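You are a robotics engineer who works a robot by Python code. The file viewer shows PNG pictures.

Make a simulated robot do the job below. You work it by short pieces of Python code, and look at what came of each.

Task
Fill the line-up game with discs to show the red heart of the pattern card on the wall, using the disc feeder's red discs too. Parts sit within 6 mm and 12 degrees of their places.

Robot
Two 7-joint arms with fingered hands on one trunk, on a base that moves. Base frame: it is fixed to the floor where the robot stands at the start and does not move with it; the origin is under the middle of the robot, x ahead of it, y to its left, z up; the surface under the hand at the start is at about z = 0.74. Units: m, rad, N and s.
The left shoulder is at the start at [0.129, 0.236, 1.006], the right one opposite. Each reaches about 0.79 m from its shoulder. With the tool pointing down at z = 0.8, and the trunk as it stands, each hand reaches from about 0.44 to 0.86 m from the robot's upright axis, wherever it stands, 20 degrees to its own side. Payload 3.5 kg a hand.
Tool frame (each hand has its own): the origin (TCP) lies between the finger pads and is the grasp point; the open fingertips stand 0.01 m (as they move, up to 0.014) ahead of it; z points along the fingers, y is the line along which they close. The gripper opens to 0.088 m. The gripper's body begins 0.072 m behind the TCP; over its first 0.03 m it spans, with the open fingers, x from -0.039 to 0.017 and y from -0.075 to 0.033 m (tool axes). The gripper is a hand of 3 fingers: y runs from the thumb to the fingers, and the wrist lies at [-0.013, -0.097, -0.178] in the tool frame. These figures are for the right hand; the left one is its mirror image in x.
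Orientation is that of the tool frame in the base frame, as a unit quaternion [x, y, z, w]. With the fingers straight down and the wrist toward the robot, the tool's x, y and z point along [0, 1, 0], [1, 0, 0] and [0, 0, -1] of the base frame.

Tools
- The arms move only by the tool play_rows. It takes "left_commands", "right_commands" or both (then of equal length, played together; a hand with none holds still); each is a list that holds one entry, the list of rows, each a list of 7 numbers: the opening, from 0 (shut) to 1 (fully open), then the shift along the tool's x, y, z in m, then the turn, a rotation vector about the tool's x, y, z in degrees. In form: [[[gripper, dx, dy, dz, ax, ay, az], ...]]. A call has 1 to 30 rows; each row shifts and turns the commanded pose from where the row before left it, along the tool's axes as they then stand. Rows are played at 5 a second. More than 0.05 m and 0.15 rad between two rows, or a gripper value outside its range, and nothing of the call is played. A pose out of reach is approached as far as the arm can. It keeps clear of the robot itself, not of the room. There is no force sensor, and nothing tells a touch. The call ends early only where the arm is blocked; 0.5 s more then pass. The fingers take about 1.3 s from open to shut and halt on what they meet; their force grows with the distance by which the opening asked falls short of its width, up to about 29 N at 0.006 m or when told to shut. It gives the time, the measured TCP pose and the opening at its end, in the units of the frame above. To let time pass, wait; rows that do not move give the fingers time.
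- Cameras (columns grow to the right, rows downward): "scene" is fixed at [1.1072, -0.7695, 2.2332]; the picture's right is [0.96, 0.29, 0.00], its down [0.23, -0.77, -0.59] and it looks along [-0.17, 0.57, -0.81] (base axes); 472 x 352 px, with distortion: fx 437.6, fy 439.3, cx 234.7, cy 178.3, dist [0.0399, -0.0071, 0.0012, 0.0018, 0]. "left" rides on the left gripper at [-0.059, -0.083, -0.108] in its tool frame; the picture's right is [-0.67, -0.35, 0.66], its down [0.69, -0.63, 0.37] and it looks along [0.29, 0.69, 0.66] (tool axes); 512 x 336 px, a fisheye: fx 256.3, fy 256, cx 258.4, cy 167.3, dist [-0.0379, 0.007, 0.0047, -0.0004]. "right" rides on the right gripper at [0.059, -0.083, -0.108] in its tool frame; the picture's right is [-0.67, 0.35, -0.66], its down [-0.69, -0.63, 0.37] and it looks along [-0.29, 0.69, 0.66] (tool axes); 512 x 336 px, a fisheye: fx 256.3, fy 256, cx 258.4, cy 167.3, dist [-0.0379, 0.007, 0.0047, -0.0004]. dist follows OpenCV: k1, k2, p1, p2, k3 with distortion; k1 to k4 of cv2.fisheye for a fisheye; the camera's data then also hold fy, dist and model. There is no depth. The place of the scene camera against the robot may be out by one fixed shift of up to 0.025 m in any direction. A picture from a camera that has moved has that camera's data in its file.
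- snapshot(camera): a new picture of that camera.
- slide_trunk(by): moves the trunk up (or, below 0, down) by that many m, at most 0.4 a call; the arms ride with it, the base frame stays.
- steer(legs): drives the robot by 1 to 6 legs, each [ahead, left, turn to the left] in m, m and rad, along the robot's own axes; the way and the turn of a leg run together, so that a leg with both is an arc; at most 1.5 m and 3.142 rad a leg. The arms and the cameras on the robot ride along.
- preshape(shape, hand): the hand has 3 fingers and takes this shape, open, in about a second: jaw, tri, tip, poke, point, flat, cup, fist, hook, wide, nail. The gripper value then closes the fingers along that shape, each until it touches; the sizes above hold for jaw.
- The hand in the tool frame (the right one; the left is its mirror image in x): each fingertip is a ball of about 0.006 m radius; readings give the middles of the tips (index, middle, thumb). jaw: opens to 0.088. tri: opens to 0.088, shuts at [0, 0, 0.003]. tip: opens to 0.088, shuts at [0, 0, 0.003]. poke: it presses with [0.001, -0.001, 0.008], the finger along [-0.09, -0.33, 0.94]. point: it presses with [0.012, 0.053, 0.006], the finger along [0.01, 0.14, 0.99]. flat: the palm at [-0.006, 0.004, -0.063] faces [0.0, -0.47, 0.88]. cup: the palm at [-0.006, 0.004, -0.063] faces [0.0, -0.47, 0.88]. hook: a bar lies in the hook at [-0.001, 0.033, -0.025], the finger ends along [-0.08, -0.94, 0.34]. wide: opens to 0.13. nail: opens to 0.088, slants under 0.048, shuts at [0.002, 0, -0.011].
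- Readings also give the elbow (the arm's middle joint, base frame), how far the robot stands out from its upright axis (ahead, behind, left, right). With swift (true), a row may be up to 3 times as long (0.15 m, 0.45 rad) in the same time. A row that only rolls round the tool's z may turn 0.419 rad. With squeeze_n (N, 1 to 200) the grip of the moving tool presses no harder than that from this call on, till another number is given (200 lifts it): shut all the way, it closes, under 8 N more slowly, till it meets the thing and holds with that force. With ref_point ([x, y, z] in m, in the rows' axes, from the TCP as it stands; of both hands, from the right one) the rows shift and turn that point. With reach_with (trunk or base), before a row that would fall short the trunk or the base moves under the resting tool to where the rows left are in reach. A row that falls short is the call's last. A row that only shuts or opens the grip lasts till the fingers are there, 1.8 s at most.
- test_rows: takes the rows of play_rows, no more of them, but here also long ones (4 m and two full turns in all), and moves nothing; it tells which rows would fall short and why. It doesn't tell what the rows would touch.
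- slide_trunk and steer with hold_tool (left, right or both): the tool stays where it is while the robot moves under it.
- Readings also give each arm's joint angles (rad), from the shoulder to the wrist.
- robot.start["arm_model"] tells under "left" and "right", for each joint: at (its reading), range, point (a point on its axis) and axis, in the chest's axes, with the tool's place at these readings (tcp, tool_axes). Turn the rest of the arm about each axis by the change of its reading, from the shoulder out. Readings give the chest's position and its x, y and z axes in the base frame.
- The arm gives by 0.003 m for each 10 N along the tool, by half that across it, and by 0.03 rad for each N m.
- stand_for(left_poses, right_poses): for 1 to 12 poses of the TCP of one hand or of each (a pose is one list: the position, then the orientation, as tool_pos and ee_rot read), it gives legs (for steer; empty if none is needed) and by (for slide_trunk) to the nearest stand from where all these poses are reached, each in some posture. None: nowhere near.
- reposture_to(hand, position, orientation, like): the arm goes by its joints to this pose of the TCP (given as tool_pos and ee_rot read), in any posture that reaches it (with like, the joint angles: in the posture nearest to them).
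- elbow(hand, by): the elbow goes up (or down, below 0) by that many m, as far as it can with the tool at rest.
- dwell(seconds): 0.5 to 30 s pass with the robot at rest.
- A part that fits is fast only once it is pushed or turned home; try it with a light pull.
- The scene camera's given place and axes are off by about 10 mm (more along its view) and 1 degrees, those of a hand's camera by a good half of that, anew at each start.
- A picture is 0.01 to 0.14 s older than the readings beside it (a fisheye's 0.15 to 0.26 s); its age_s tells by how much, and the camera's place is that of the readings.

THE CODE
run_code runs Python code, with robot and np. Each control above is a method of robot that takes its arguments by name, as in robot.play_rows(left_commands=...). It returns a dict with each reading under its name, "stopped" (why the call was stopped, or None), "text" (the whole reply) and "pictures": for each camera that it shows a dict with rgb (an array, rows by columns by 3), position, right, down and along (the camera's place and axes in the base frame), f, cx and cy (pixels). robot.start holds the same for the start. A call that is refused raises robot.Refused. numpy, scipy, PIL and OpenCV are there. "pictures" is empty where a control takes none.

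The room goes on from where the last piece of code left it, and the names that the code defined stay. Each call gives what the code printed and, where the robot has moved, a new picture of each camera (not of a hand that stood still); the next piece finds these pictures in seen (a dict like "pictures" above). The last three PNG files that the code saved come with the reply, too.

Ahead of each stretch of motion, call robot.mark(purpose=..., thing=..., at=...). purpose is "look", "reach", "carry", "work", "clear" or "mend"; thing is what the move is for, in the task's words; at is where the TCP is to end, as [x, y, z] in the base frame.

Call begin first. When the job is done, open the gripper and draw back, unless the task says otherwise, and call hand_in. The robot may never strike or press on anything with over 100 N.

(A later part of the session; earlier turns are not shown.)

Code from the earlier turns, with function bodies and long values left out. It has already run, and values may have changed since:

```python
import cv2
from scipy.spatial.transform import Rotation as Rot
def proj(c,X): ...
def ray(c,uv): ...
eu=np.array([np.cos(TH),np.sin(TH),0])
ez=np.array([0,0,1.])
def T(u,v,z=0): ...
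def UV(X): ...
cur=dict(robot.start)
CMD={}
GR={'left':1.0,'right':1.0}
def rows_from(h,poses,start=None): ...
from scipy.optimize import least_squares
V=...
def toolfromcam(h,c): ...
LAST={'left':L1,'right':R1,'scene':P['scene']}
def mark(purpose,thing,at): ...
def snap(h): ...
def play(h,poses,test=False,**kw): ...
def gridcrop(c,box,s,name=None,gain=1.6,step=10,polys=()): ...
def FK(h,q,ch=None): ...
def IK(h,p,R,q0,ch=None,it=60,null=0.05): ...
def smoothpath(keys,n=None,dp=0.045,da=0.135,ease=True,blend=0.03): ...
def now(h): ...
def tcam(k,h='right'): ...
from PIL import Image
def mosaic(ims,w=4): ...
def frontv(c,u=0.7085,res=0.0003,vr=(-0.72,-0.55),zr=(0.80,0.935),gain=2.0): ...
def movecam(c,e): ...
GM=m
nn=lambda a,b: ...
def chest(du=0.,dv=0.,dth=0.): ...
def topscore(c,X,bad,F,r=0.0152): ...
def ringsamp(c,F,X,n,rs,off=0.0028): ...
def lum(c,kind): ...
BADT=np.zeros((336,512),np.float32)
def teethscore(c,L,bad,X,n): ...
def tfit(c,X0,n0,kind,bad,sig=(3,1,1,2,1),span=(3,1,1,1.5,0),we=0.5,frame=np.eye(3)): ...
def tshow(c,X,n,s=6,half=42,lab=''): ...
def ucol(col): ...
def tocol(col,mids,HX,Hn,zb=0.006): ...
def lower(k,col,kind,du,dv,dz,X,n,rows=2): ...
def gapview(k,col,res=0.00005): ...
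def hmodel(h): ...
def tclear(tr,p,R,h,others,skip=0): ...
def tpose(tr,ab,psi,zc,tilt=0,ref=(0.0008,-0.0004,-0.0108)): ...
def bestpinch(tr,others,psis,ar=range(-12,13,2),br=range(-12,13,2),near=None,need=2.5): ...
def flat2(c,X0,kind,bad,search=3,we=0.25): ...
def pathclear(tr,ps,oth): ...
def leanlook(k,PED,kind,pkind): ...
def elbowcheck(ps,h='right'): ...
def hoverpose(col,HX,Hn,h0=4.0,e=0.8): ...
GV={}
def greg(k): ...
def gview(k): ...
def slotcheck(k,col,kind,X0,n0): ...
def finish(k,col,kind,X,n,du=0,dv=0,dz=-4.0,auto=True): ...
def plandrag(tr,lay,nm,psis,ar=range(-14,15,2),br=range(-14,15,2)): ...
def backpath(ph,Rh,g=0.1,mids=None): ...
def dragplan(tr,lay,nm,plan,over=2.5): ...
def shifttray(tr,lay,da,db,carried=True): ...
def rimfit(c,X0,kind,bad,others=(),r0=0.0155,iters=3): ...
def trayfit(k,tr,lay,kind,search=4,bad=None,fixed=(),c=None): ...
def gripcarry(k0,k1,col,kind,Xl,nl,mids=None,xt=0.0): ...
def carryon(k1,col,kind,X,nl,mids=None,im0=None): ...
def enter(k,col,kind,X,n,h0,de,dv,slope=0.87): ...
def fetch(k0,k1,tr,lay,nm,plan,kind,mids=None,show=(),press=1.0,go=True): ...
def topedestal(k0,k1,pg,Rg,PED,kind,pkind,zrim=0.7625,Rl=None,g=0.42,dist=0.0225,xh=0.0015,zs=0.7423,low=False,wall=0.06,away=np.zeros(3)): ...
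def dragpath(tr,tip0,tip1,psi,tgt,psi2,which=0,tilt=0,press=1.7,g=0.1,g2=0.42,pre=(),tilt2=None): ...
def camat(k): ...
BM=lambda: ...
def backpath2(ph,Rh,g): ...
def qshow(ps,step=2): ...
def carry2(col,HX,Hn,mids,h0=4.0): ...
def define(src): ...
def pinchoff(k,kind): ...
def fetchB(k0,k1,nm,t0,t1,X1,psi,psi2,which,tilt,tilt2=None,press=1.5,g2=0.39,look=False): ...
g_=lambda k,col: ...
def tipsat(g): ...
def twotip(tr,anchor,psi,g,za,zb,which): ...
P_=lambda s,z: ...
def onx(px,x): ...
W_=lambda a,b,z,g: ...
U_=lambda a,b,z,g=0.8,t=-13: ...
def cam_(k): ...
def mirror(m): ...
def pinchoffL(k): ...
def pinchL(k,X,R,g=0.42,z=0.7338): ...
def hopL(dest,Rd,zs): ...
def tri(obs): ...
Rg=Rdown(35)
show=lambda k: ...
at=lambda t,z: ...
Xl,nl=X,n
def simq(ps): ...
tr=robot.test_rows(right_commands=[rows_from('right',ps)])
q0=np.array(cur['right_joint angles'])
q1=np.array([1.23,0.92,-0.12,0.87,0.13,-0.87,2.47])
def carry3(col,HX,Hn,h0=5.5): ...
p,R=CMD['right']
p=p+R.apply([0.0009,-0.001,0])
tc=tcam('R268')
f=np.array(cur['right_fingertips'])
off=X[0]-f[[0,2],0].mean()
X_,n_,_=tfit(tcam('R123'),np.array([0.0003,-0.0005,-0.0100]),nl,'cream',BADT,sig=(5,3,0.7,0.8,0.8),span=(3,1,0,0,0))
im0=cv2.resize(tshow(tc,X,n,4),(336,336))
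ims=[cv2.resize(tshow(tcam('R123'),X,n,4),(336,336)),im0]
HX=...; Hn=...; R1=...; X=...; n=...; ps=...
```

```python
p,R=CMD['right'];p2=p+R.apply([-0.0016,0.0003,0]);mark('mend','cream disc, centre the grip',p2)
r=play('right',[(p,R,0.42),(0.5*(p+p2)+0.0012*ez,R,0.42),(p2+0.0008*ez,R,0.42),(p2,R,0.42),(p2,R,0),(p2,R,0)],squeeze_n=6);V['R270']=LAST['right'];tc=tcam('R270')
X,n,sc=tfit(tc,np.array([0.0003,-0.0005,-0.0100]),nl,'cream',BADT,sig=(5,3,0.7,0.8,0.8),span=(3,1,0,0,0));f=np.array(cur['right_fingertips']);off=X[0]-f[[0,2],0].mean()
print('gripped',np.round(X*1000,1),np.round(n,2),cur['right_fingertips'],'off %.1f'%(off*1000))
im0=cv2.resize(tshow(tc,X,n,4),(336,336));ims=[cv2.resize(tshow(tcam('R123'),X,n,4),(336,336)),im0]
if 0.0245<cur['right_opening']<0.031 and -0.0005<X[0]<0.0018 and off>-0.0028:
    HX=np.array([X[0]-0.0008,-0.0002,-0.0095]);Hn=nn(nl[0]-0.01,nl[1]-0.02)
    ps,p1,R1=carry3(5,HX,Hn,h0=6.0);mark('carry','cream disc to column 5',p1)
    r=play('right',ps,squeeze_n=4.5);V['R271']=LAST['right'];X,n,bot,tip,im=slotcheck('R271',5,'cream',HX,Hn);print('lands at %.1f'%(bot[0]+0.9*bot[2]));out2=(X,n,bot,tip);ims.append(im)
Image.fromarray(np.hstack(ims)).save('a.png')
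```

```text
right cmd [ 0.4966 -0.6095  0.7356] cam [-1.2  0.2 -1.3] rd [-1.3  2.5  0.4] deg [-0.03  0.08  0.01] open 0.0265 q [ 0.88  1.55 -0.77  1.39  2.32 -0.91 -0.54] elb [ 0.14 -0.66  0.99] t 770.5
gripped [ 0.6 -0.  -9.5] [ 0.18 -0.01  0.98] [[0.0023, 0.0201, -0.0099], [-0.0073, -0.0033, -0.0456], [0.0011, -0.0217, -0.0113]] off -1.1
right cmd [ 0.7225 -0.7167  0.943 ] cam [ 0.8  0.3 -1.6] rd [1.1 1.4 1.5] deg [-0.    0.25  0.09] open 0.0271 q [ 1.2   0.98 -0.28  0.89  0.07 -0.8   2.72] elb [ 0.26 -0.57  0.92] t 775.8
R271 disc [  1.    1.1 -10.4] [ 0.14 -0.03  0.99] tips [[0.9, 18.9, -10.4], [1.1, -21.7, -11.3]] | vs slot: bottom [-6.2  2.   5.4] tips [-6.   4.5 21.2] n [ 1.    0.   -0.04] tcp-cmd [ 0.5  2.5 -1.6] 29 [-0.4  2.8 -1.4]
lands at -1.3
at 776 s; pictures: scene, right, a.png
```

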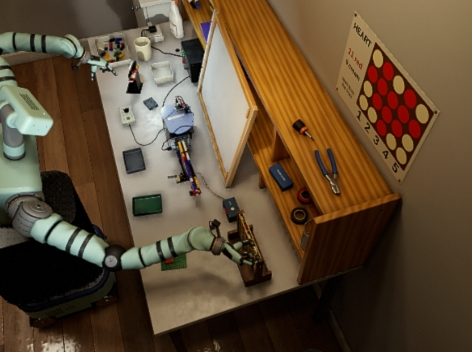

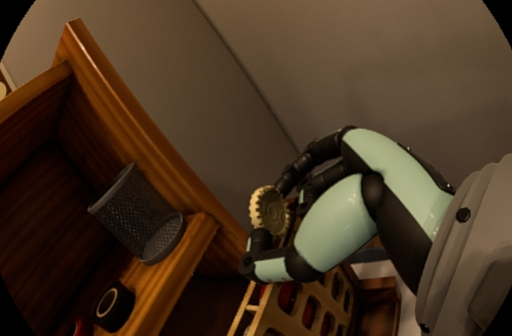

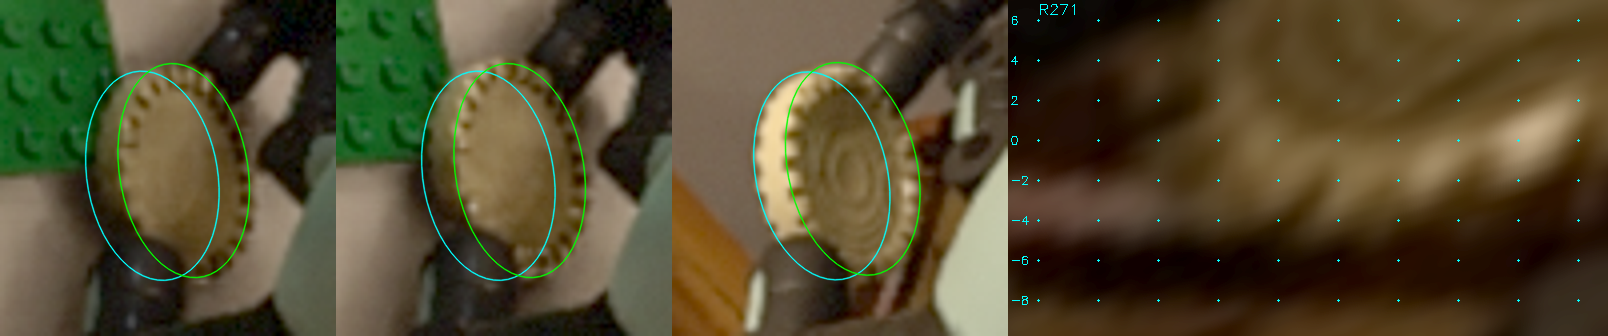

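```python
X,n,bot,tip=out2;res=enter('R272',5,'cream',X,n,h0=5.4,de=1.3,dv=-1.0,slope=0.95);print(res)
```

```text
right cmd [ 0.7297 -0.7177  0.935 ] cam [0.2 1.2 0.6] rd [-0.3  2.2  1.8] deg [-0.13  0.04  0.18] open 0.0272 q [ 1.23  0.93 -0.24  0.81  0.   -0.74  2.69] elb [ 0.27 -0.56  0.92] t 776.8
R272 disc [  1.9   1.4 -10.4] [ 0.08 -0.01  1.  ] tips [[0.9, 18.9, -10.4], [1.1, -21.7, -11.3]] | vs slot: bottom [-0.4  1.   0.1] tips [ 0.6  3.8 14.9] n [ 1.   -0.01 -0.09] tcp-cmd [-0.1  2.8  0.1] 29 [ 0.   2.3 -0.9]
tips, disc, arm gave [0.  0.9 1.2] free False
(array([ 0.00186187,  0.00142306, -0.01043616]), array([ 0.07943405, -0.00612085,  0.99682133]), False)
at 777 s; pictures: scene, right, b.png
```

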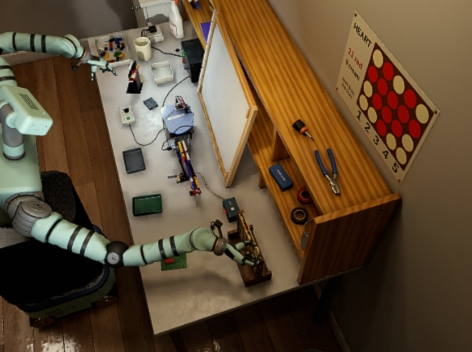

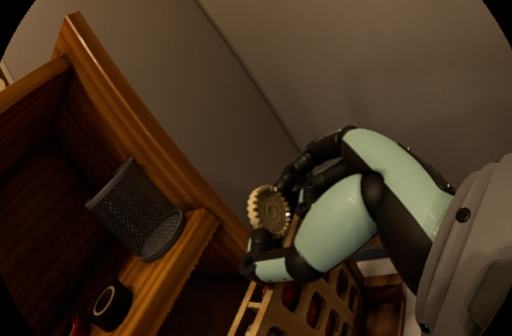

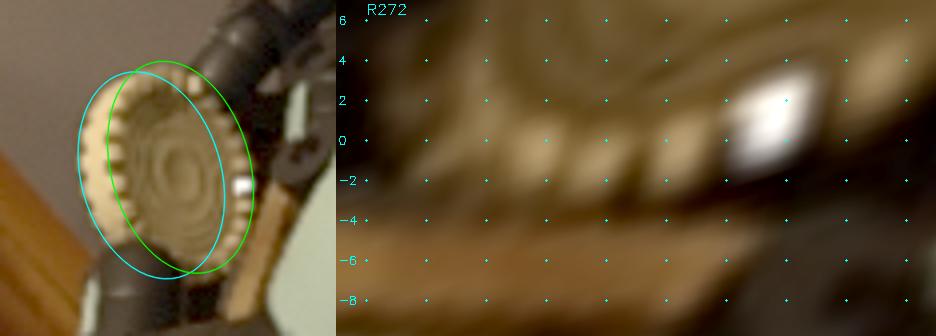

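```python
A=[gridcrop(V[k],(238,170,318,290),7,None,1.9,step=0) for k in ['R271','R272']]
Image.fromarray(np.hstack(A)).save('a.png')
g0=[cv2.cvtColor(a,cv2.COLOR_RGB2GRAY) for a in A];Image.fromarray(np.dstack([g0[0],g0[1],g0[1]])).save('b.png')
Image.fromarray(mosaic([gapview(k,5) for k in ['R157','R168','R260','R272']],2)).save('c.png')
for k in ['R271','R272']:
    for z0 in (-0.0095,-0.0105,-0.0115):
        X,n,sc=tfit(tcam(k),np.array([0.001,-0.0005,z0]),nn(0.12,0),'cream',BADT,sig=(6,3,0.2,2,1.5),span=(2,2,0,1,0));print(k,np.round(X*1000,1),np.round(n,2),round(sc,3))
```

```text
R271 [ 0.2  1.7 -9.5] [ 0.12 -0.04  0.99] 0.443
R271 [  1.    1.3 -10.5] [ 0.13 -0.02  0.99] 0.444
R271 [  1.6   0.3 -11.5] [ 0.14 -0.03  0.99] 0.446
R272 [ 1.2  2.2 -9.5] [0.07 0.   1.  ] 0.477
R272 [  1.9   1.5 -10.5] [0.08 0.   1.  ] 0.475
R272 [  2.5   0.7 -11.5] [0.09 0.   1.  ] 0.47
at 777 s; pictures: a.png, b.png, c.png
```

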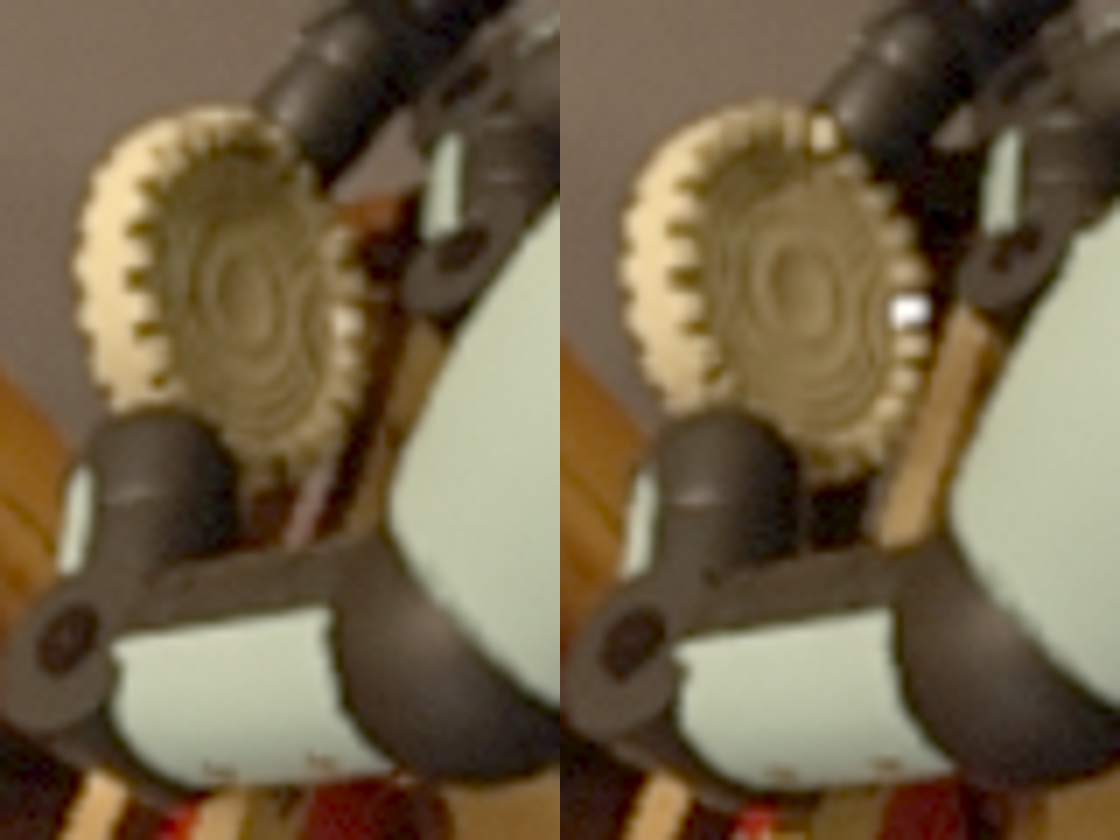

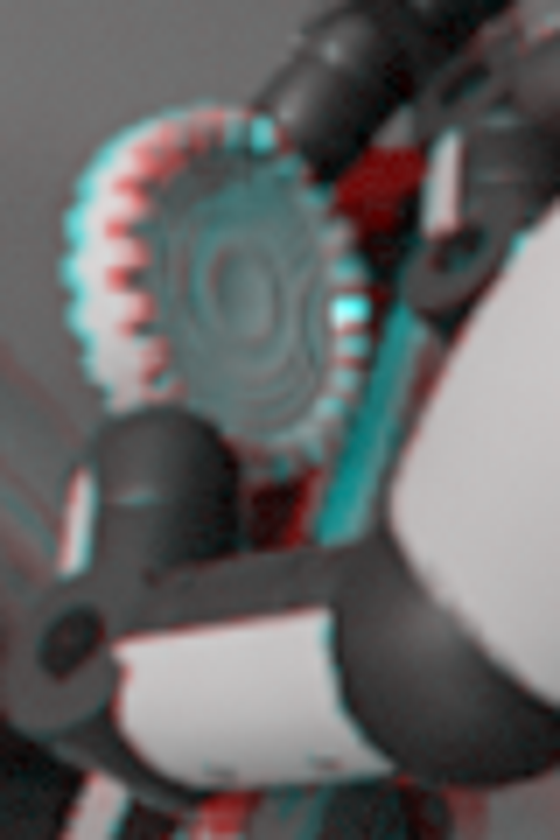

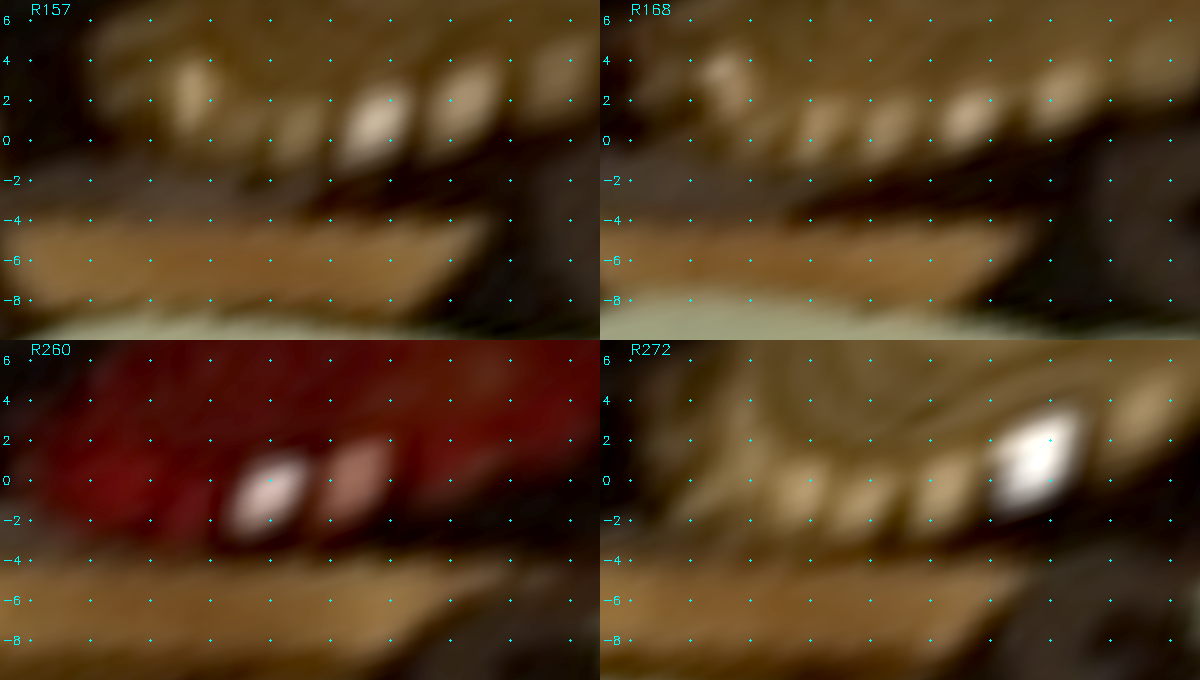

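```python
res2=finish('R273',5,'cream',res[0],res[1],du=-0.2,dv=0,dz=-4.5,auto=False);print(res2)
Image.fromarray(mosaic([gapview(k,5) for k in ['R157f','R168f','R260f','R273']],2)).save('b.png')
```

```text
right cmd [ 0.7295 -0.7177  0.9305] cam [-0.7  1.1 -0.7] rd [0.  2.3 0.3] deg [-0.05  0.17  0.03] open 0.0264 q [ 1.22  0.91 -0.18  0.8  -0.04 -0.73  2.66] elb [ 0.27 -0.56  0.91] t 777.7
R273 disc [  6.7   0.5 -11.3] [ 0.09 -0.04  1.  ] tips [[1.2, 17.7, -11.1], [1.4, -19.9, -12.4]] | vs slot: bottom [-0.7  1.2 -0.5] tips [-0.8  2.8  9.9] n [ 1.    0.01 -0.08] tcp-cmd [-0.5  2.1 -0.9] 27 [-0.1  1.5 -0.5]
tips, disc, arm gave [ 0.3  4.9 -1.4] free False
(array([ 0.00671607,  0.00045902, -0.01129851]), array([ 0.09336605, -0.03513795,  0.99501161]), np.False_)
at 778 s; pictures: scene, right, a.png, b.png
```

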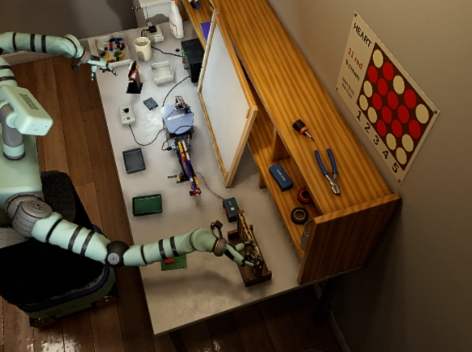

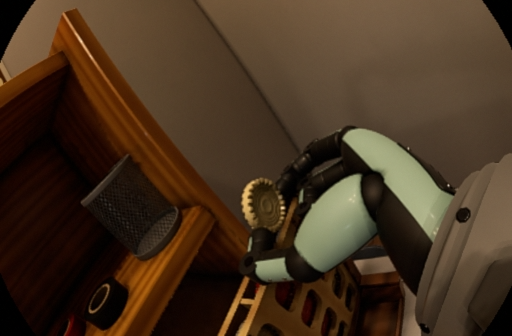

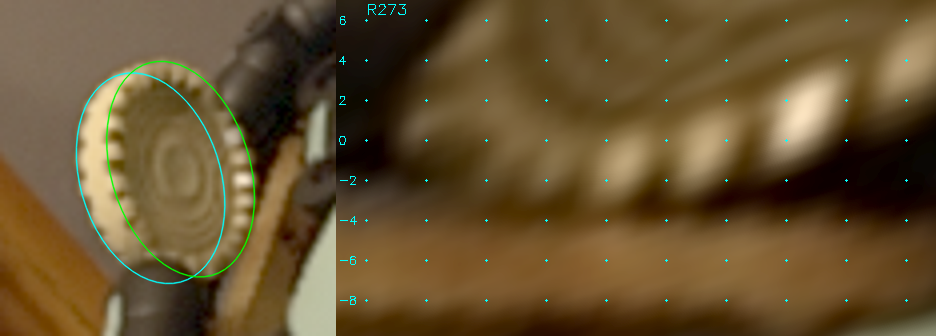

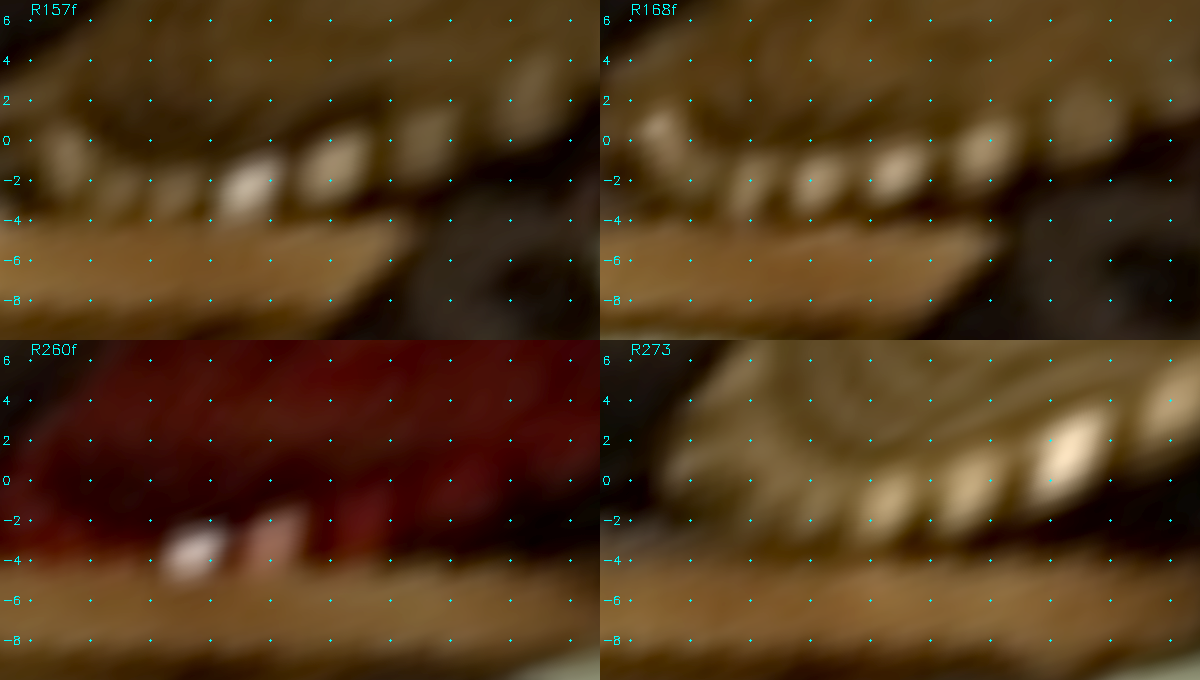

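```python
p,R=CMD['right'];mark('mend','cream disc caught on the slot rim',p+T(0.0016,-0.0005,0.0026))
r=play('right',[(p+T(0.0002,0,0.0026),R,0),(p+T(0.0016,-0.0005,0.0026),R,0)]);V['R274']=LAST['right']
X,n,bot,tip,im=slotcheck('R274',5,'cream',res2[0],res2[1]);Image.fromarray(im).save('a.png')
Image.fromarray(mosaic([gapview(k,5) for k in ['R157','R168','R273','R274']],2)).save('b.png')
```

```text
right cmd [ 0.7311 -0.7182  0.9331] cam [-0.2  0.2 -1.9] rd [0.6 1.1 1. ] deg [0.01 0.09 0.04] open 0.0253 q [ 1.23  0.9  -0.18  0.79 -0.04 -0.72  2.66] elb [ 0.27 -0.55  0.91] t 778.6
R274 disc [  6.1   0.4 -11.1] [ 0.12 -0.02  0.99] tips [[1.3, 19.0, -10.9], [0.0, -20.2, -11.2]] | vs slot: bottom [-0.2  0.9  0.4] tips [-0.2  1.9 10.7] n [ 1.   -0.   -0.05] tcp-cmd [-2.   2.2 -2. ] 28 [-2.2  2.7 -1.3]
at 779 s; pictures: scene, a.png, b.png
```

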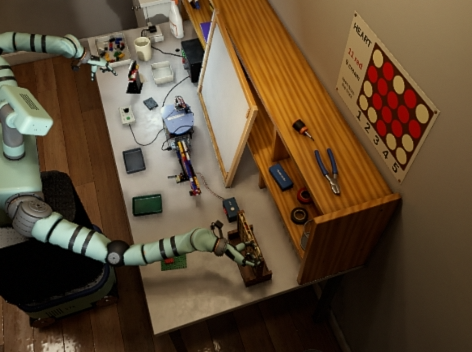

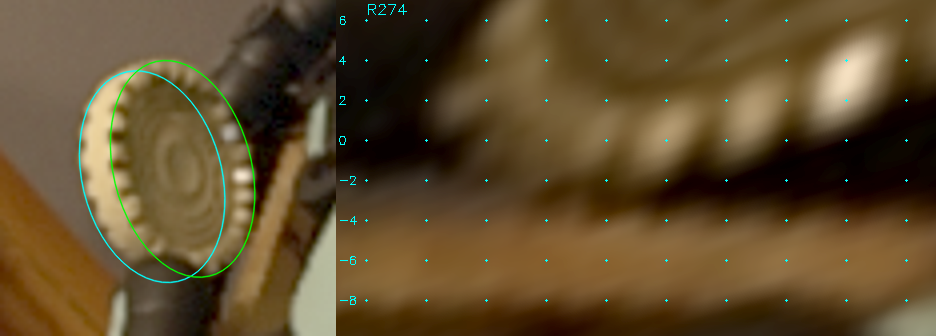

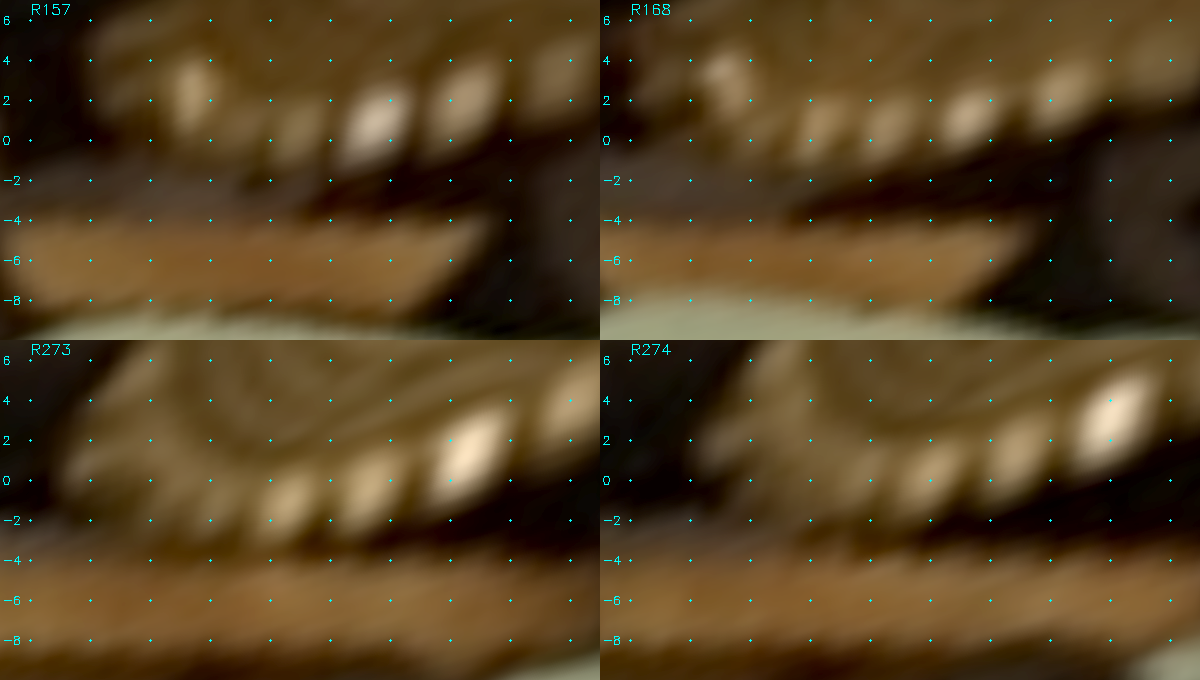

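```python
V['R275']=snap('right')
print([n for n in ['ray','rays','unproj','pixray','hit','onplane','plane_hit'] if n in globals()])
Image.fromarray(np.hstack([gridcrop(V[k],(200,150,420,336),3.4,None,2.0,step=20) for k in ['R273','R275']])).save('a.png')
d=np.abs(V['R275']['rgb'].astype(float)-V['R274']['rgb']).mean(2);print(d.mean(),V['R274']['age_s'])
Image.fromarray(mosaic([gapview(k,5) for k in ['R274']]+[(greg('R275'),gapview('R275',5))[1]],2)).save('b.png')
```

```text
['ray']
1.5009688120039684 0.203
at 782 s; pictures: a.png, b.png
```

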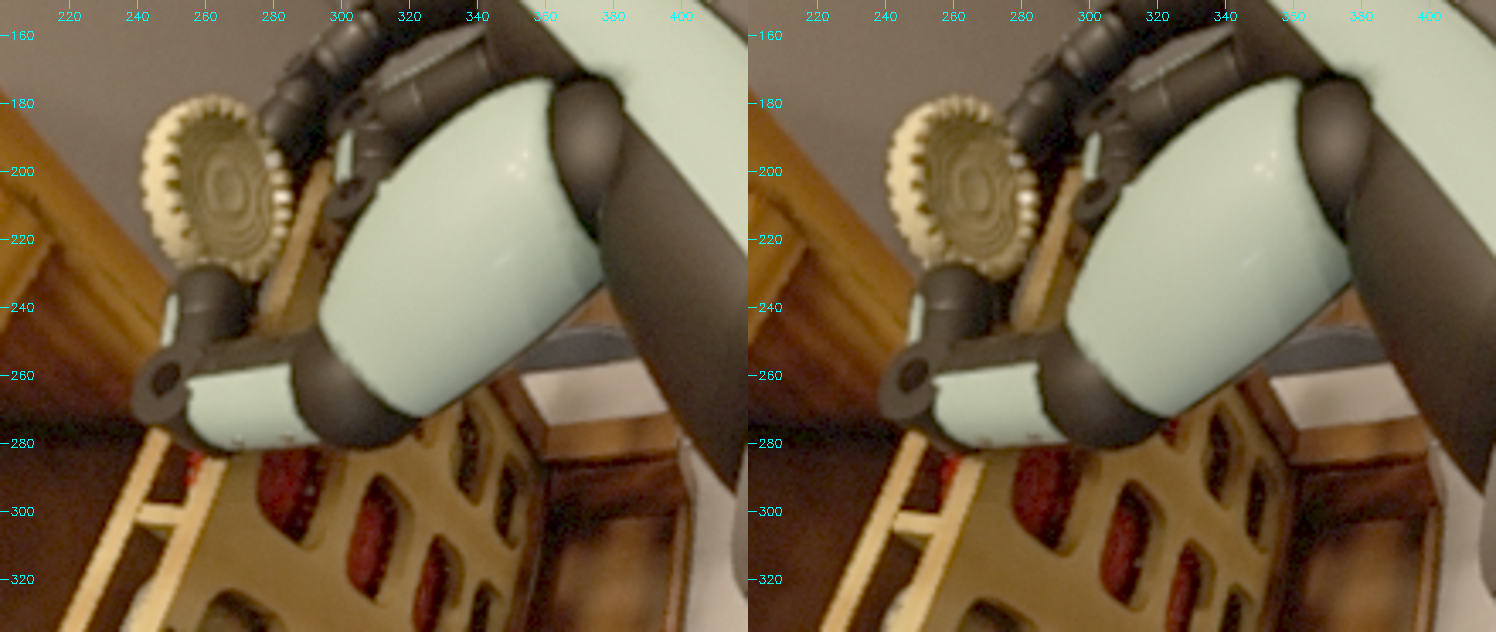

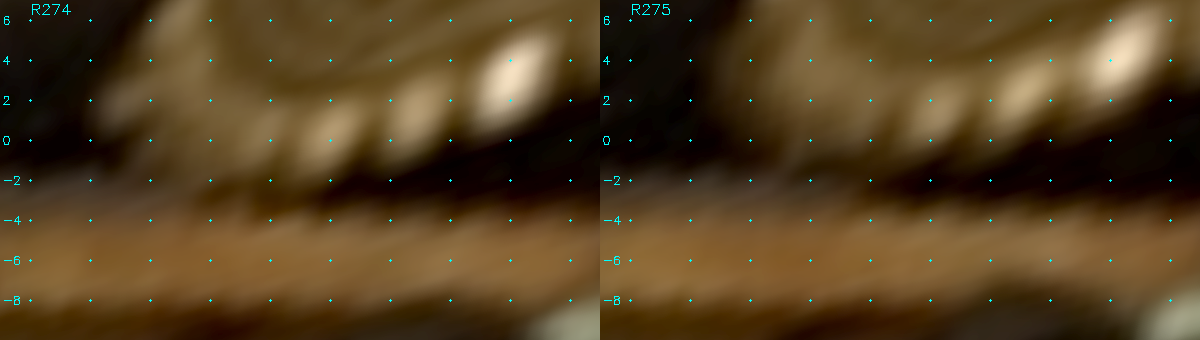

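```python
def relmove(ka,kb):
    c=dict(GV['R273'][0]);c['piv']=GV['R273'][1]
    g=lambda k:cv2.GaussianBlur(np.clip(255*(cv2.resize(V[k]['rgb'],None,fx=2,fy=2,interpolation=cv2.INTER_CUBIC).mean(2)/255.)**(1/1.8),0,255).astype(np.uint8),(0,0),1.0)
    a,b=g(ka),g(kb);m=np.zeros(a.shape,np.uint8);m[2*288:2*330,2*222:2*400]=255;m[2*30:2*325,2*20:2*222]=255
    q0=cv2.goodFeaturesToTrack(a,150,0.02,10,mask=m,blockSize=9);q1,st,er=cv2.calcOpticalFlowPyrLK(a,b,q0,None,winSize=(25,25),maxLevel=2)
    q0=(q0[st[:,0]>0,0]+.5)/2-.5;q1=(q1[st[:,0]>0,0]+.5)/2-.5;D=np.array([np.ravel(ray(c,q)) for q in q0])[:,-3:];o=np.array(c['position'])
    dep=np.zeros(len(D));known=np.zeros(len(D),bool)
    for i,(q,d) in enumerate(zip(q0,D)):
        if q[0]>220 and q[1]>285:
            t=(GM['zt']-o[2])/d[2];P=UV(o+t*d)
            if 0.708<P[0]<0.731: dep[i]=t;known[i]=True;continue
            t=(0.7115-o@eu)/(d@eu);P=UV(o+t*d)
            if t>0 and 0.80<P[2]<0.923: dep[i]=t;known[i]=True;continue
        dep[i]=0.30
    def f(x):
        inv=1/dep*(1+x[6:]*np.where(known,0.03,0.3));return np.r_[((proj(movecam(c,x[:6]/1000),o+D/inv[:,None])-q1)/0.15).ravel(),x[6:],x[3:6]/4]
    s=least_squares(f,np.zeros(6+len(D)),loss='soft_l1',max_nfev=30);C=np.linalg.inv(s.jac.T@s.jac)
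    print(ka,kb,'move mm',np.round(UV(s.x[:3]),2),'+-',np.round(np.sqrt(np.diag(C)[:3]),2),'turn mrad',np.round(UV(s.x[3:6]),1),known.sum(),len(D))
for kb in ['R272','R274','R275']: relmove('R273',kb)
for k in ['R273','R274','R275']:
    X,n,sc=tfit(tcam(k),np.array([0.006,0.0003,-0.0112]),nn(0.10,-0.02),'cream',BADT,sig=(6,3,0.1,2,1.5),span=(1,0,0,0,0));print(k,np.round(X*1000,1),np.round(n,2),round(sc,3))
```

```text
R273 R272 move mm [0.67 0.8  5.48] +- [0.09 0.03 0.1 ] turn mrad [-0.5 -2.   2. ] 32 140
R273 R274 move mm [ 0.37 -0.72  1.21] +- [0.06 0.03 0.05] turn mrad [ 3.9 -1.3  1.8] 32 140
R273 R275 move mm [ 0.59 -0.71  1.66] +- [0.07 0.03 0.06] turn mrad [2.3 1.3 1.5] 32 140
R273 [  6.9   0.4 -11.2] [ 0.11 -0.04  0.99] 0.471
R274 [  6.1   0.4 -11.2] [0.13 0.   0.99] 0.484
R275 [  7.1   0.6 -11.2] [ 0.08 -0.03  1.  ] 0.455
at 782 s; pictures: none, as the robot has not moved
```

```python
p,R=CMD['right'];p1=p+T(0.0015,0,-0.0003);mark('mend','cream disc, line up with the slot',p1)
r=play('right',[(p1,R,0),(p1,R,0),(p1,R,0)]);V['R276']=LAST['right'];greg('R276');relmove('R273','R276')
X,n,sc=tfit(tcam('R276'),np.array([0.007,0.0003,-0.0112]),nn(0.09,-0.02),'cream',BADT,sig=(6,3,0.1,2,1.5),span=(1,0,0,0,0));print(np.round(X*1000,1),np.round(n,2),round(sc,3),cur['right_fingertips'])
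Image.fromarray(mosaic([gapview(k,5) for k in ['R272','R273','R275','R276']],2)).save('b.png')
Image.fromarray(np.hstack([gridcrop(V[k],(235,168,315,258),6,None,1.9,step=0) for k in ['R273','R275','R276']])).save('a.png')
```

```text
right cmd [ 0.7326 -0.7182  0.9328] cam [-0.9  2.2 -1. ] rd [0.7 1.7 0.4] deg [-0.05  0.1   0.08] open 0.0257 q [ 1.24  0.9  -0.19  0.78 -0.04 -0.72  2.66] elb [ 0.27 -0.55  0.92] t 782.6
R273 R276 move mm [0.82 0.63 1.88] +- [0.06 0.02 0.07] turn mrad [-0.3 -3.2  1.6] 32 140
[  6.9   0.3 -11.2] [ 0.1  -0.08  0.99] 0.457 [[0.0017, 0.0176, -0.0112], [-0.0067, -0.0023, -0.0473], [0.0007, -0.0201, -0.0112]]
at 783 s; pictures: scene, b.png, a.png
```

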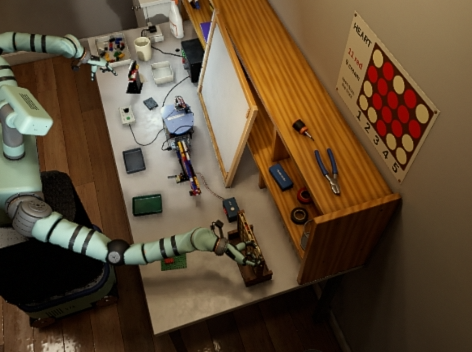

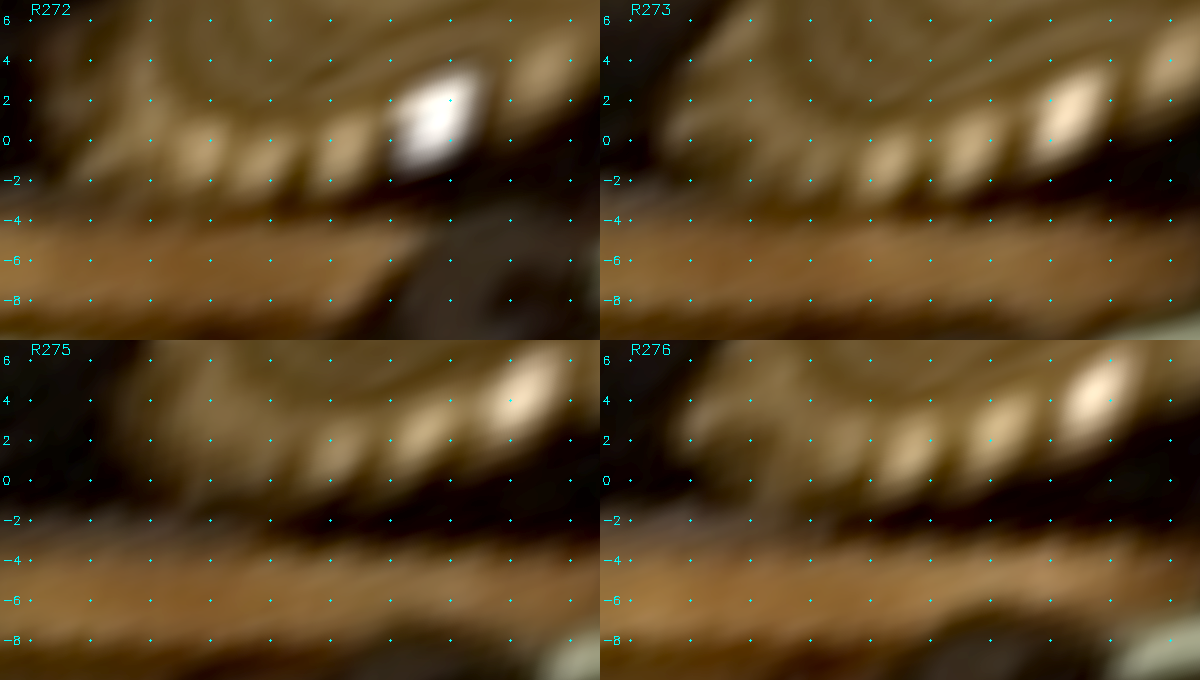

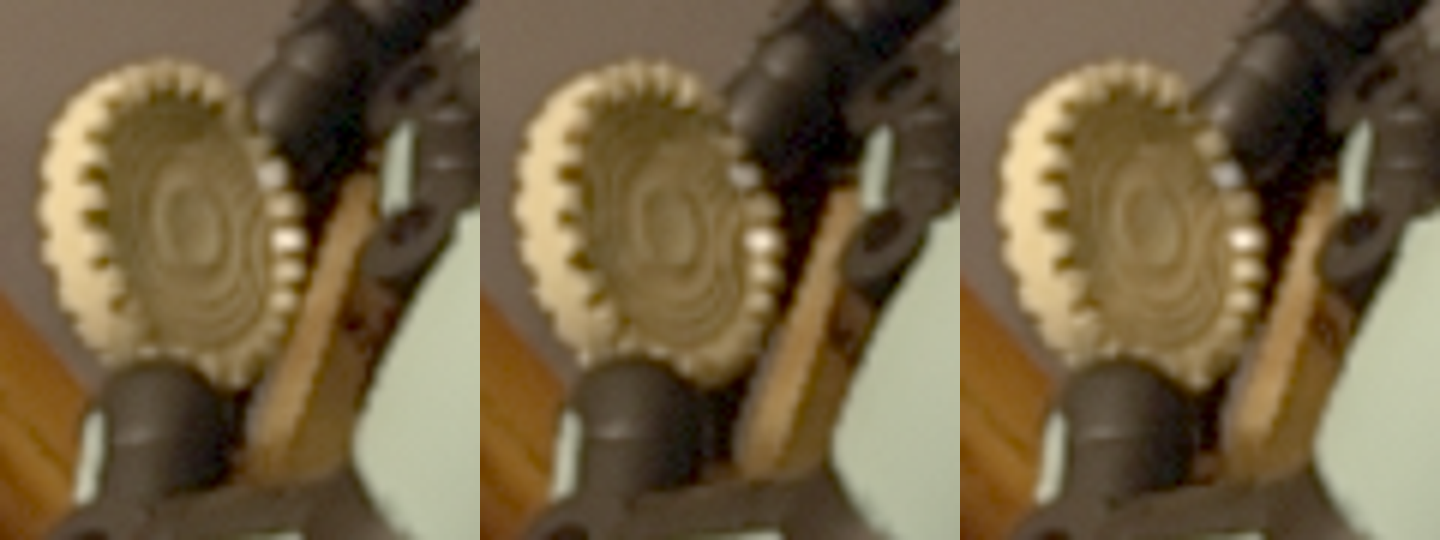

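```python
def trk(ka,kb,m,q0=None):
    g=lambda k:cv2.GaussianBlur(np.clip(255*(cv2.resize(V[k]['rgb'],None,fx=2,fy=2,interpolation=cv2.INTER_CUBIC).mean(2)/255.)**(1/1.8),0,255).astype(np.uint8),(0,0),1.0)
    a,b=g(ka),g(kb)
    if q0 is None: q0=cv2.goodFeaturesToTrack(a,120,0.04,12,mask=m,blockSize=9)
    q1,st,er=cv2.calcOpticalFlowPyrLK(a,b,q0,None,winSize=(27,27),maxLevel=3);return q0,(q0[:,0]+.5)/2-.5,(q1[:,0]+.5)/2-.5
m=np.zeros((672,1024),np.uint8);m[2*286:2*330,2*222:2*430]=255;m[2*15:2*325,2*20:2*222]=255;m[2*250:2*290,2*358:2*395]=255
Q0,a0,a1=trk('R273','R276',m);_,_,a2=trk('R273','R271',m,Q0);_,_,a3=trk('R273','R272',m,Q0)
im=gridcrop(V['R273'],(0,0,512,336),2.6,None,2.0,step=0).copy()
for x,y,z in zip(a0,a1,a3):
    cv2.arrowedLine(im,tuple(int(v) for v in x*2.6),tuple(int(v) for v in x*2.6+(y-x)*14),(0,255,255),1,cv2.LINE_AA,tipLength=0.2)
Image.fromarray(im).save('a.png')
Image.fromarray(frontv(camat('R267'),res=0.0002,vr=(-0.66,-0.52),zr=(0.84,0.95))).save('b.png')
Image.fromarray(np.hstack([gridcrop(V[k],(250,150,330,260),6,None,2.4,step=10) for k in ['R260fr','R271','R276']])).save('c.png')
```

```text
at 783 s; pictures: a.png, b.png, c.png
```

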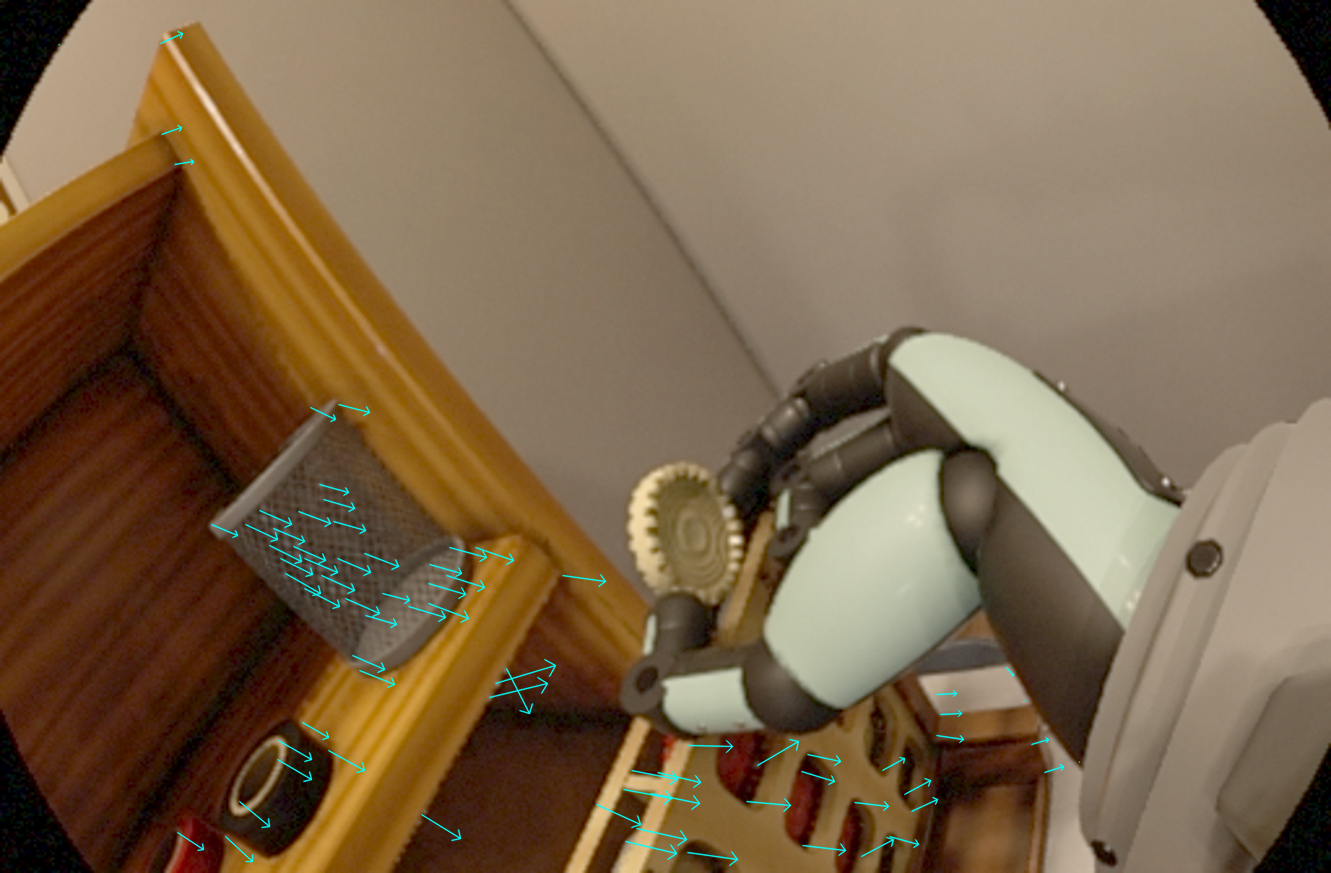

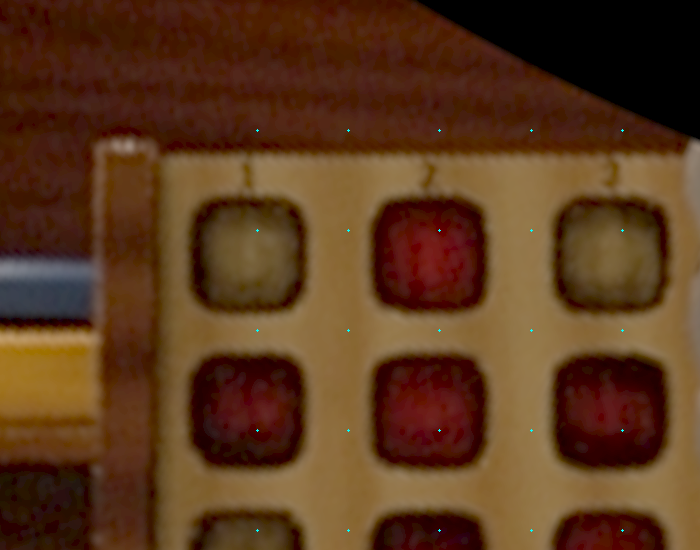

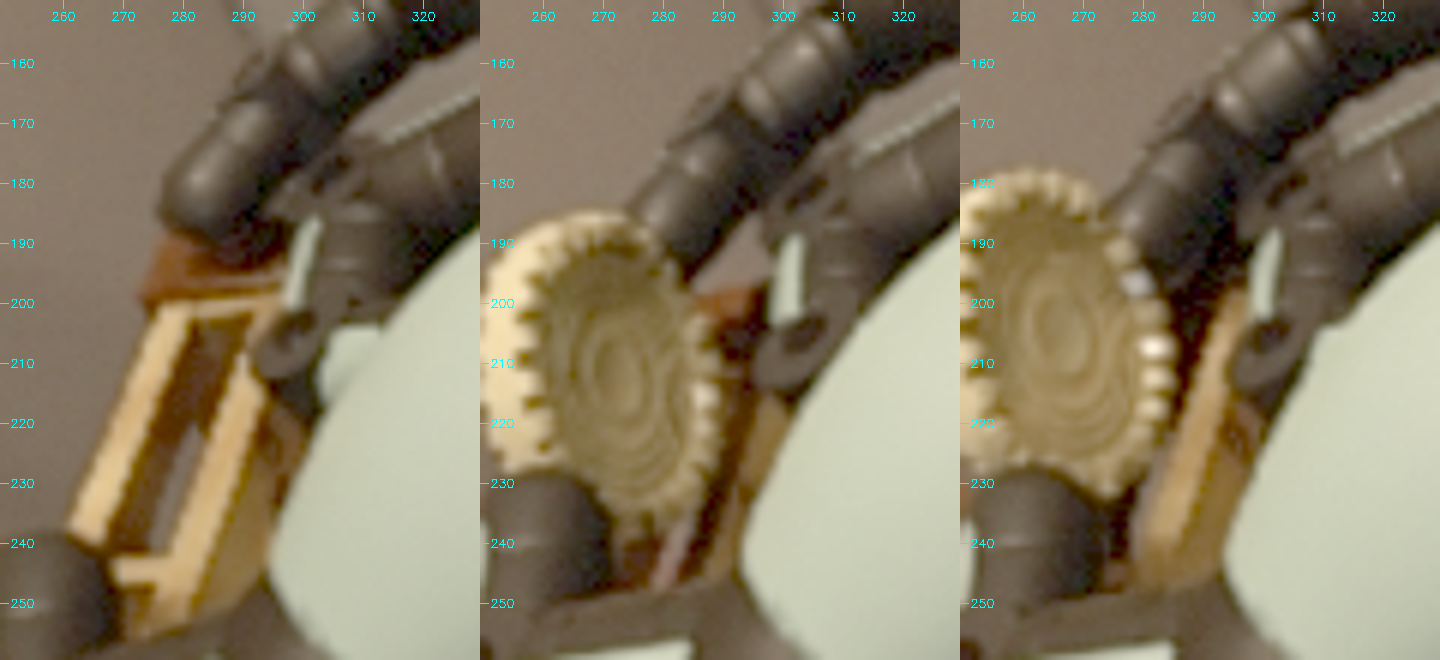

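```python
c=dict(GV['R273'][0]);c['piv']=GV['R273'][1];o=np.array(c['position']);D=ray(c,a0)
grp=np.where(a0[:,0]<232,0,1);grp[(a0[:,0]>220)&(a0[:,1]>285)]=1;grp[a0[:,0]>356]=2
dep=np.full(len(D),0.28);known=np.zeros(len(D),bool)
for i,d in enumerate(D):
    if grp[i]==1:
        t=(GM['zt']-o[2])/d[2];P=UV(o+t*d)
        if not 0.708<P[0]<0.731: t=(0.7115-o@eu)/(d@eu)
        dep[i]=t;known[i]=True
    if grp[i]==2: dep[i]=(0.765-o[2])/d[2]
pr=np.r_[toolfromcam('right',V['R271'])[0]-toolfromcam('right',V['R273'])[0]]*1000
def f(x):
    inv=1/dep*(1+x[12:]*np.where(known,0.03,0.4));P=o+D/inv[:,None]
    return np.r_[((proj(movecam(c,x[:6]/1000),P)-a2)/0.2).ravel(),((proj(movecam(c,x[6:12]/1000),P)-a3)/0.2).ravel(),x[12:],x[3:6]/3,x[9:12]/3]
s=least_squares(f,np.r_[pr,np.zeros(9+len(D))],loss='soft_l1',max_nfev=40);print('R273->R271',np.round(UV(s.x[:3]),2),np.round(UV(s.x[3:6]),1),'R272',np.round(UV(s.x[6:9]),2),np.round(UV(s.x[9:12]),1))
P=o+D/(1/dep*(1+s.x[12:]*np.where(known,0.03,0.4)))[:,None];good=np.linalg.norm(proj(movecam(c,s.x[:6]/1000),P)-a2,axis=1)<0.5
print('shelf pts',np.round(np.median([UV(q) for q in P[(grp==0)&good]],0),3),good.sum(),len(good))
for kb in ['R274','R275','R276']:
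    _,_,b=trk('R273',kb,m,Q0)
    for nme,sel in [('shelf',(grp==0)&good),('shelf+base',(grp!=1)&good),('game',(grp>0)&good),('all',good)]:
        ss=least_squares(lambda x:np.r_[((proj(movecam(c,x/1000),P[sel])-b[sel])/0.15).ravel(),x[3:]/2.5],np.zeros(6),loss='soft_l1');C=np.linalg.inv(ss.jac.T@ss.jac)
        print(kb,nme,np.round(UV(ss.x[:3]),2),np.round(UV(ss.x[3:]),1),'sd',np.round(np.sqrt(np.diag(C)[:3]),2),'res',round(np.median(np.abs(ss.fun))*0.15,3),sel.sum())
```

```text
R273->R271 [-5.29  1.17 10.97] [ 0.4 -0.   0.9] R272 [0.87 0.71 5.21] [-0.  -0.4  1.4]
shelf pts [ 0.877 -0.705  0.96 ] 51 76
R274 shelf [ 1.74 -1.1   1.06] [ 0.9 -0.5  0.8] sd [0.16 0.09 0.1 ] res 0.061 37
R274 shelf+base [ 1.18 -0.69  1.28] [ 0.6  0.4 -0.8] sd [0.2  0.1  0.08] res 0.087 42
R274 game [ 0.7  -0.97  0.63] [ 0.3 -0.8 -4.1] sd [0.18 0.12 0.18] res 0.069 14
R274 all [ 0.54 -0.7   1.2 ] [ 0.4 -0.9  0.5] sd [0.07 0.04 0.07] res 0.104 51
R275 shelf [ 1.92 -1.06  1.22] [ 0.5 -0.5  0.4] sd [0.16 0.09 0.1 ] res 0.047 37
R275 shelf+base [ 1.45 -0.76  1.42] [ 0.3  0.3 -0.7] sd [0.18 0.1  0.08] res 0.072 42
R275 game [ 0.44 -0.8   1.51] [ 0.1 -0.7 -4.3] sd [0.2  0.13 0.21] res 0.194 14
R275 all [ 0.83 -0.74  1.48] [ 0.2 -0.1  0.4] sd [0.1  0.04 0.08] res 0.12 51
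R276 shelf [2.97 0.07 1.96] [0.3 0.  0. ] sd [0.15 0.09 0.1 ] res 0.073 37
R276 shelf+base [2.56 0.47 2.09] [ 0.5  0.5 -1.6] sd [0.18 0.11 0.09] res 0.103 42
R276 game [1.36 0.01 0.74] [ 0.4 -1.2 -4.8] sd [0.16 0.1  0.18] res 0.09 14
R276 all [0.85 0.61 2.02] [-0.2 -1.9  0.8] sd [0.08 0.06 0.1 ] res 0.19 51
at 783 s; pictures: none, as the robot has not moved
```

```python
p,R=CMD['right'];Xd=np.array([0.0069,0.0003,-0.0112]);Cd=p+R.apply(Xd)
def yawed(d,sh): R2=Rot.from_rotvec(-d*ez)*R;return (Cd+sh-R2.apply(Xd),R2,0)
ps=[yawed(0.045,T(0,0.0004,0.0002)),yawed(0.09,T(0,0.0008,0.0002)),yawed(0.09,T(0,0.0008,0.0002)),yawed(0.09,T(0,0.0008,0.0002))]
mark('mend','cream disc, draw the knuckle off the post',ps[-1][0])
r=play('right',ps);V['R277']=LAST['right']
X,n,bot,tip,im=slotcheck('R277',5,'cream',Xd,nn(0.1,-0.04));Image.fromarray(im).save('a.png')
Image.fromarray(mosaic([gapview(k,5) for k in ['R276','R277']],2)).save('b.png')
Image.fromarray(np.hstack([gridcrop(V[k],(235,168,315,258),6,None,1.9,step=0) for k in ['R276','R277']])).save('c.png')
```

```text
right cmd [ 0.7326 -0.7183  0.933 ] cam [-0.1 -1.6 -2.2] rd [-0.3  1.3 -2.6] deg [ 0.22 -0.04  0.18] open 0.0256 q [ 1.27  0.86 -0.16  0.75 -0.15 -0.81  2.76] elb [ 0.29 -0.54  0.92] t 784.4
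R277 disc [  7.2   0.  -11.3] [ 0.1  -0.03  1.  ] tips [[1.7, 17.6, -11.2], [0.7, -20.1, -11.2]] | vs slot: bottom [1.6 2.5 1.3] tips [ 2.   3.8 11. ] n [ 0.99 -0.08 -0.08] tcp-cmd [-1.4  2.5 -2.1] 27 [-1.1  3.8  0.5]
at 784 s; pictures: scene, right, a.png, b.png, c.png
```

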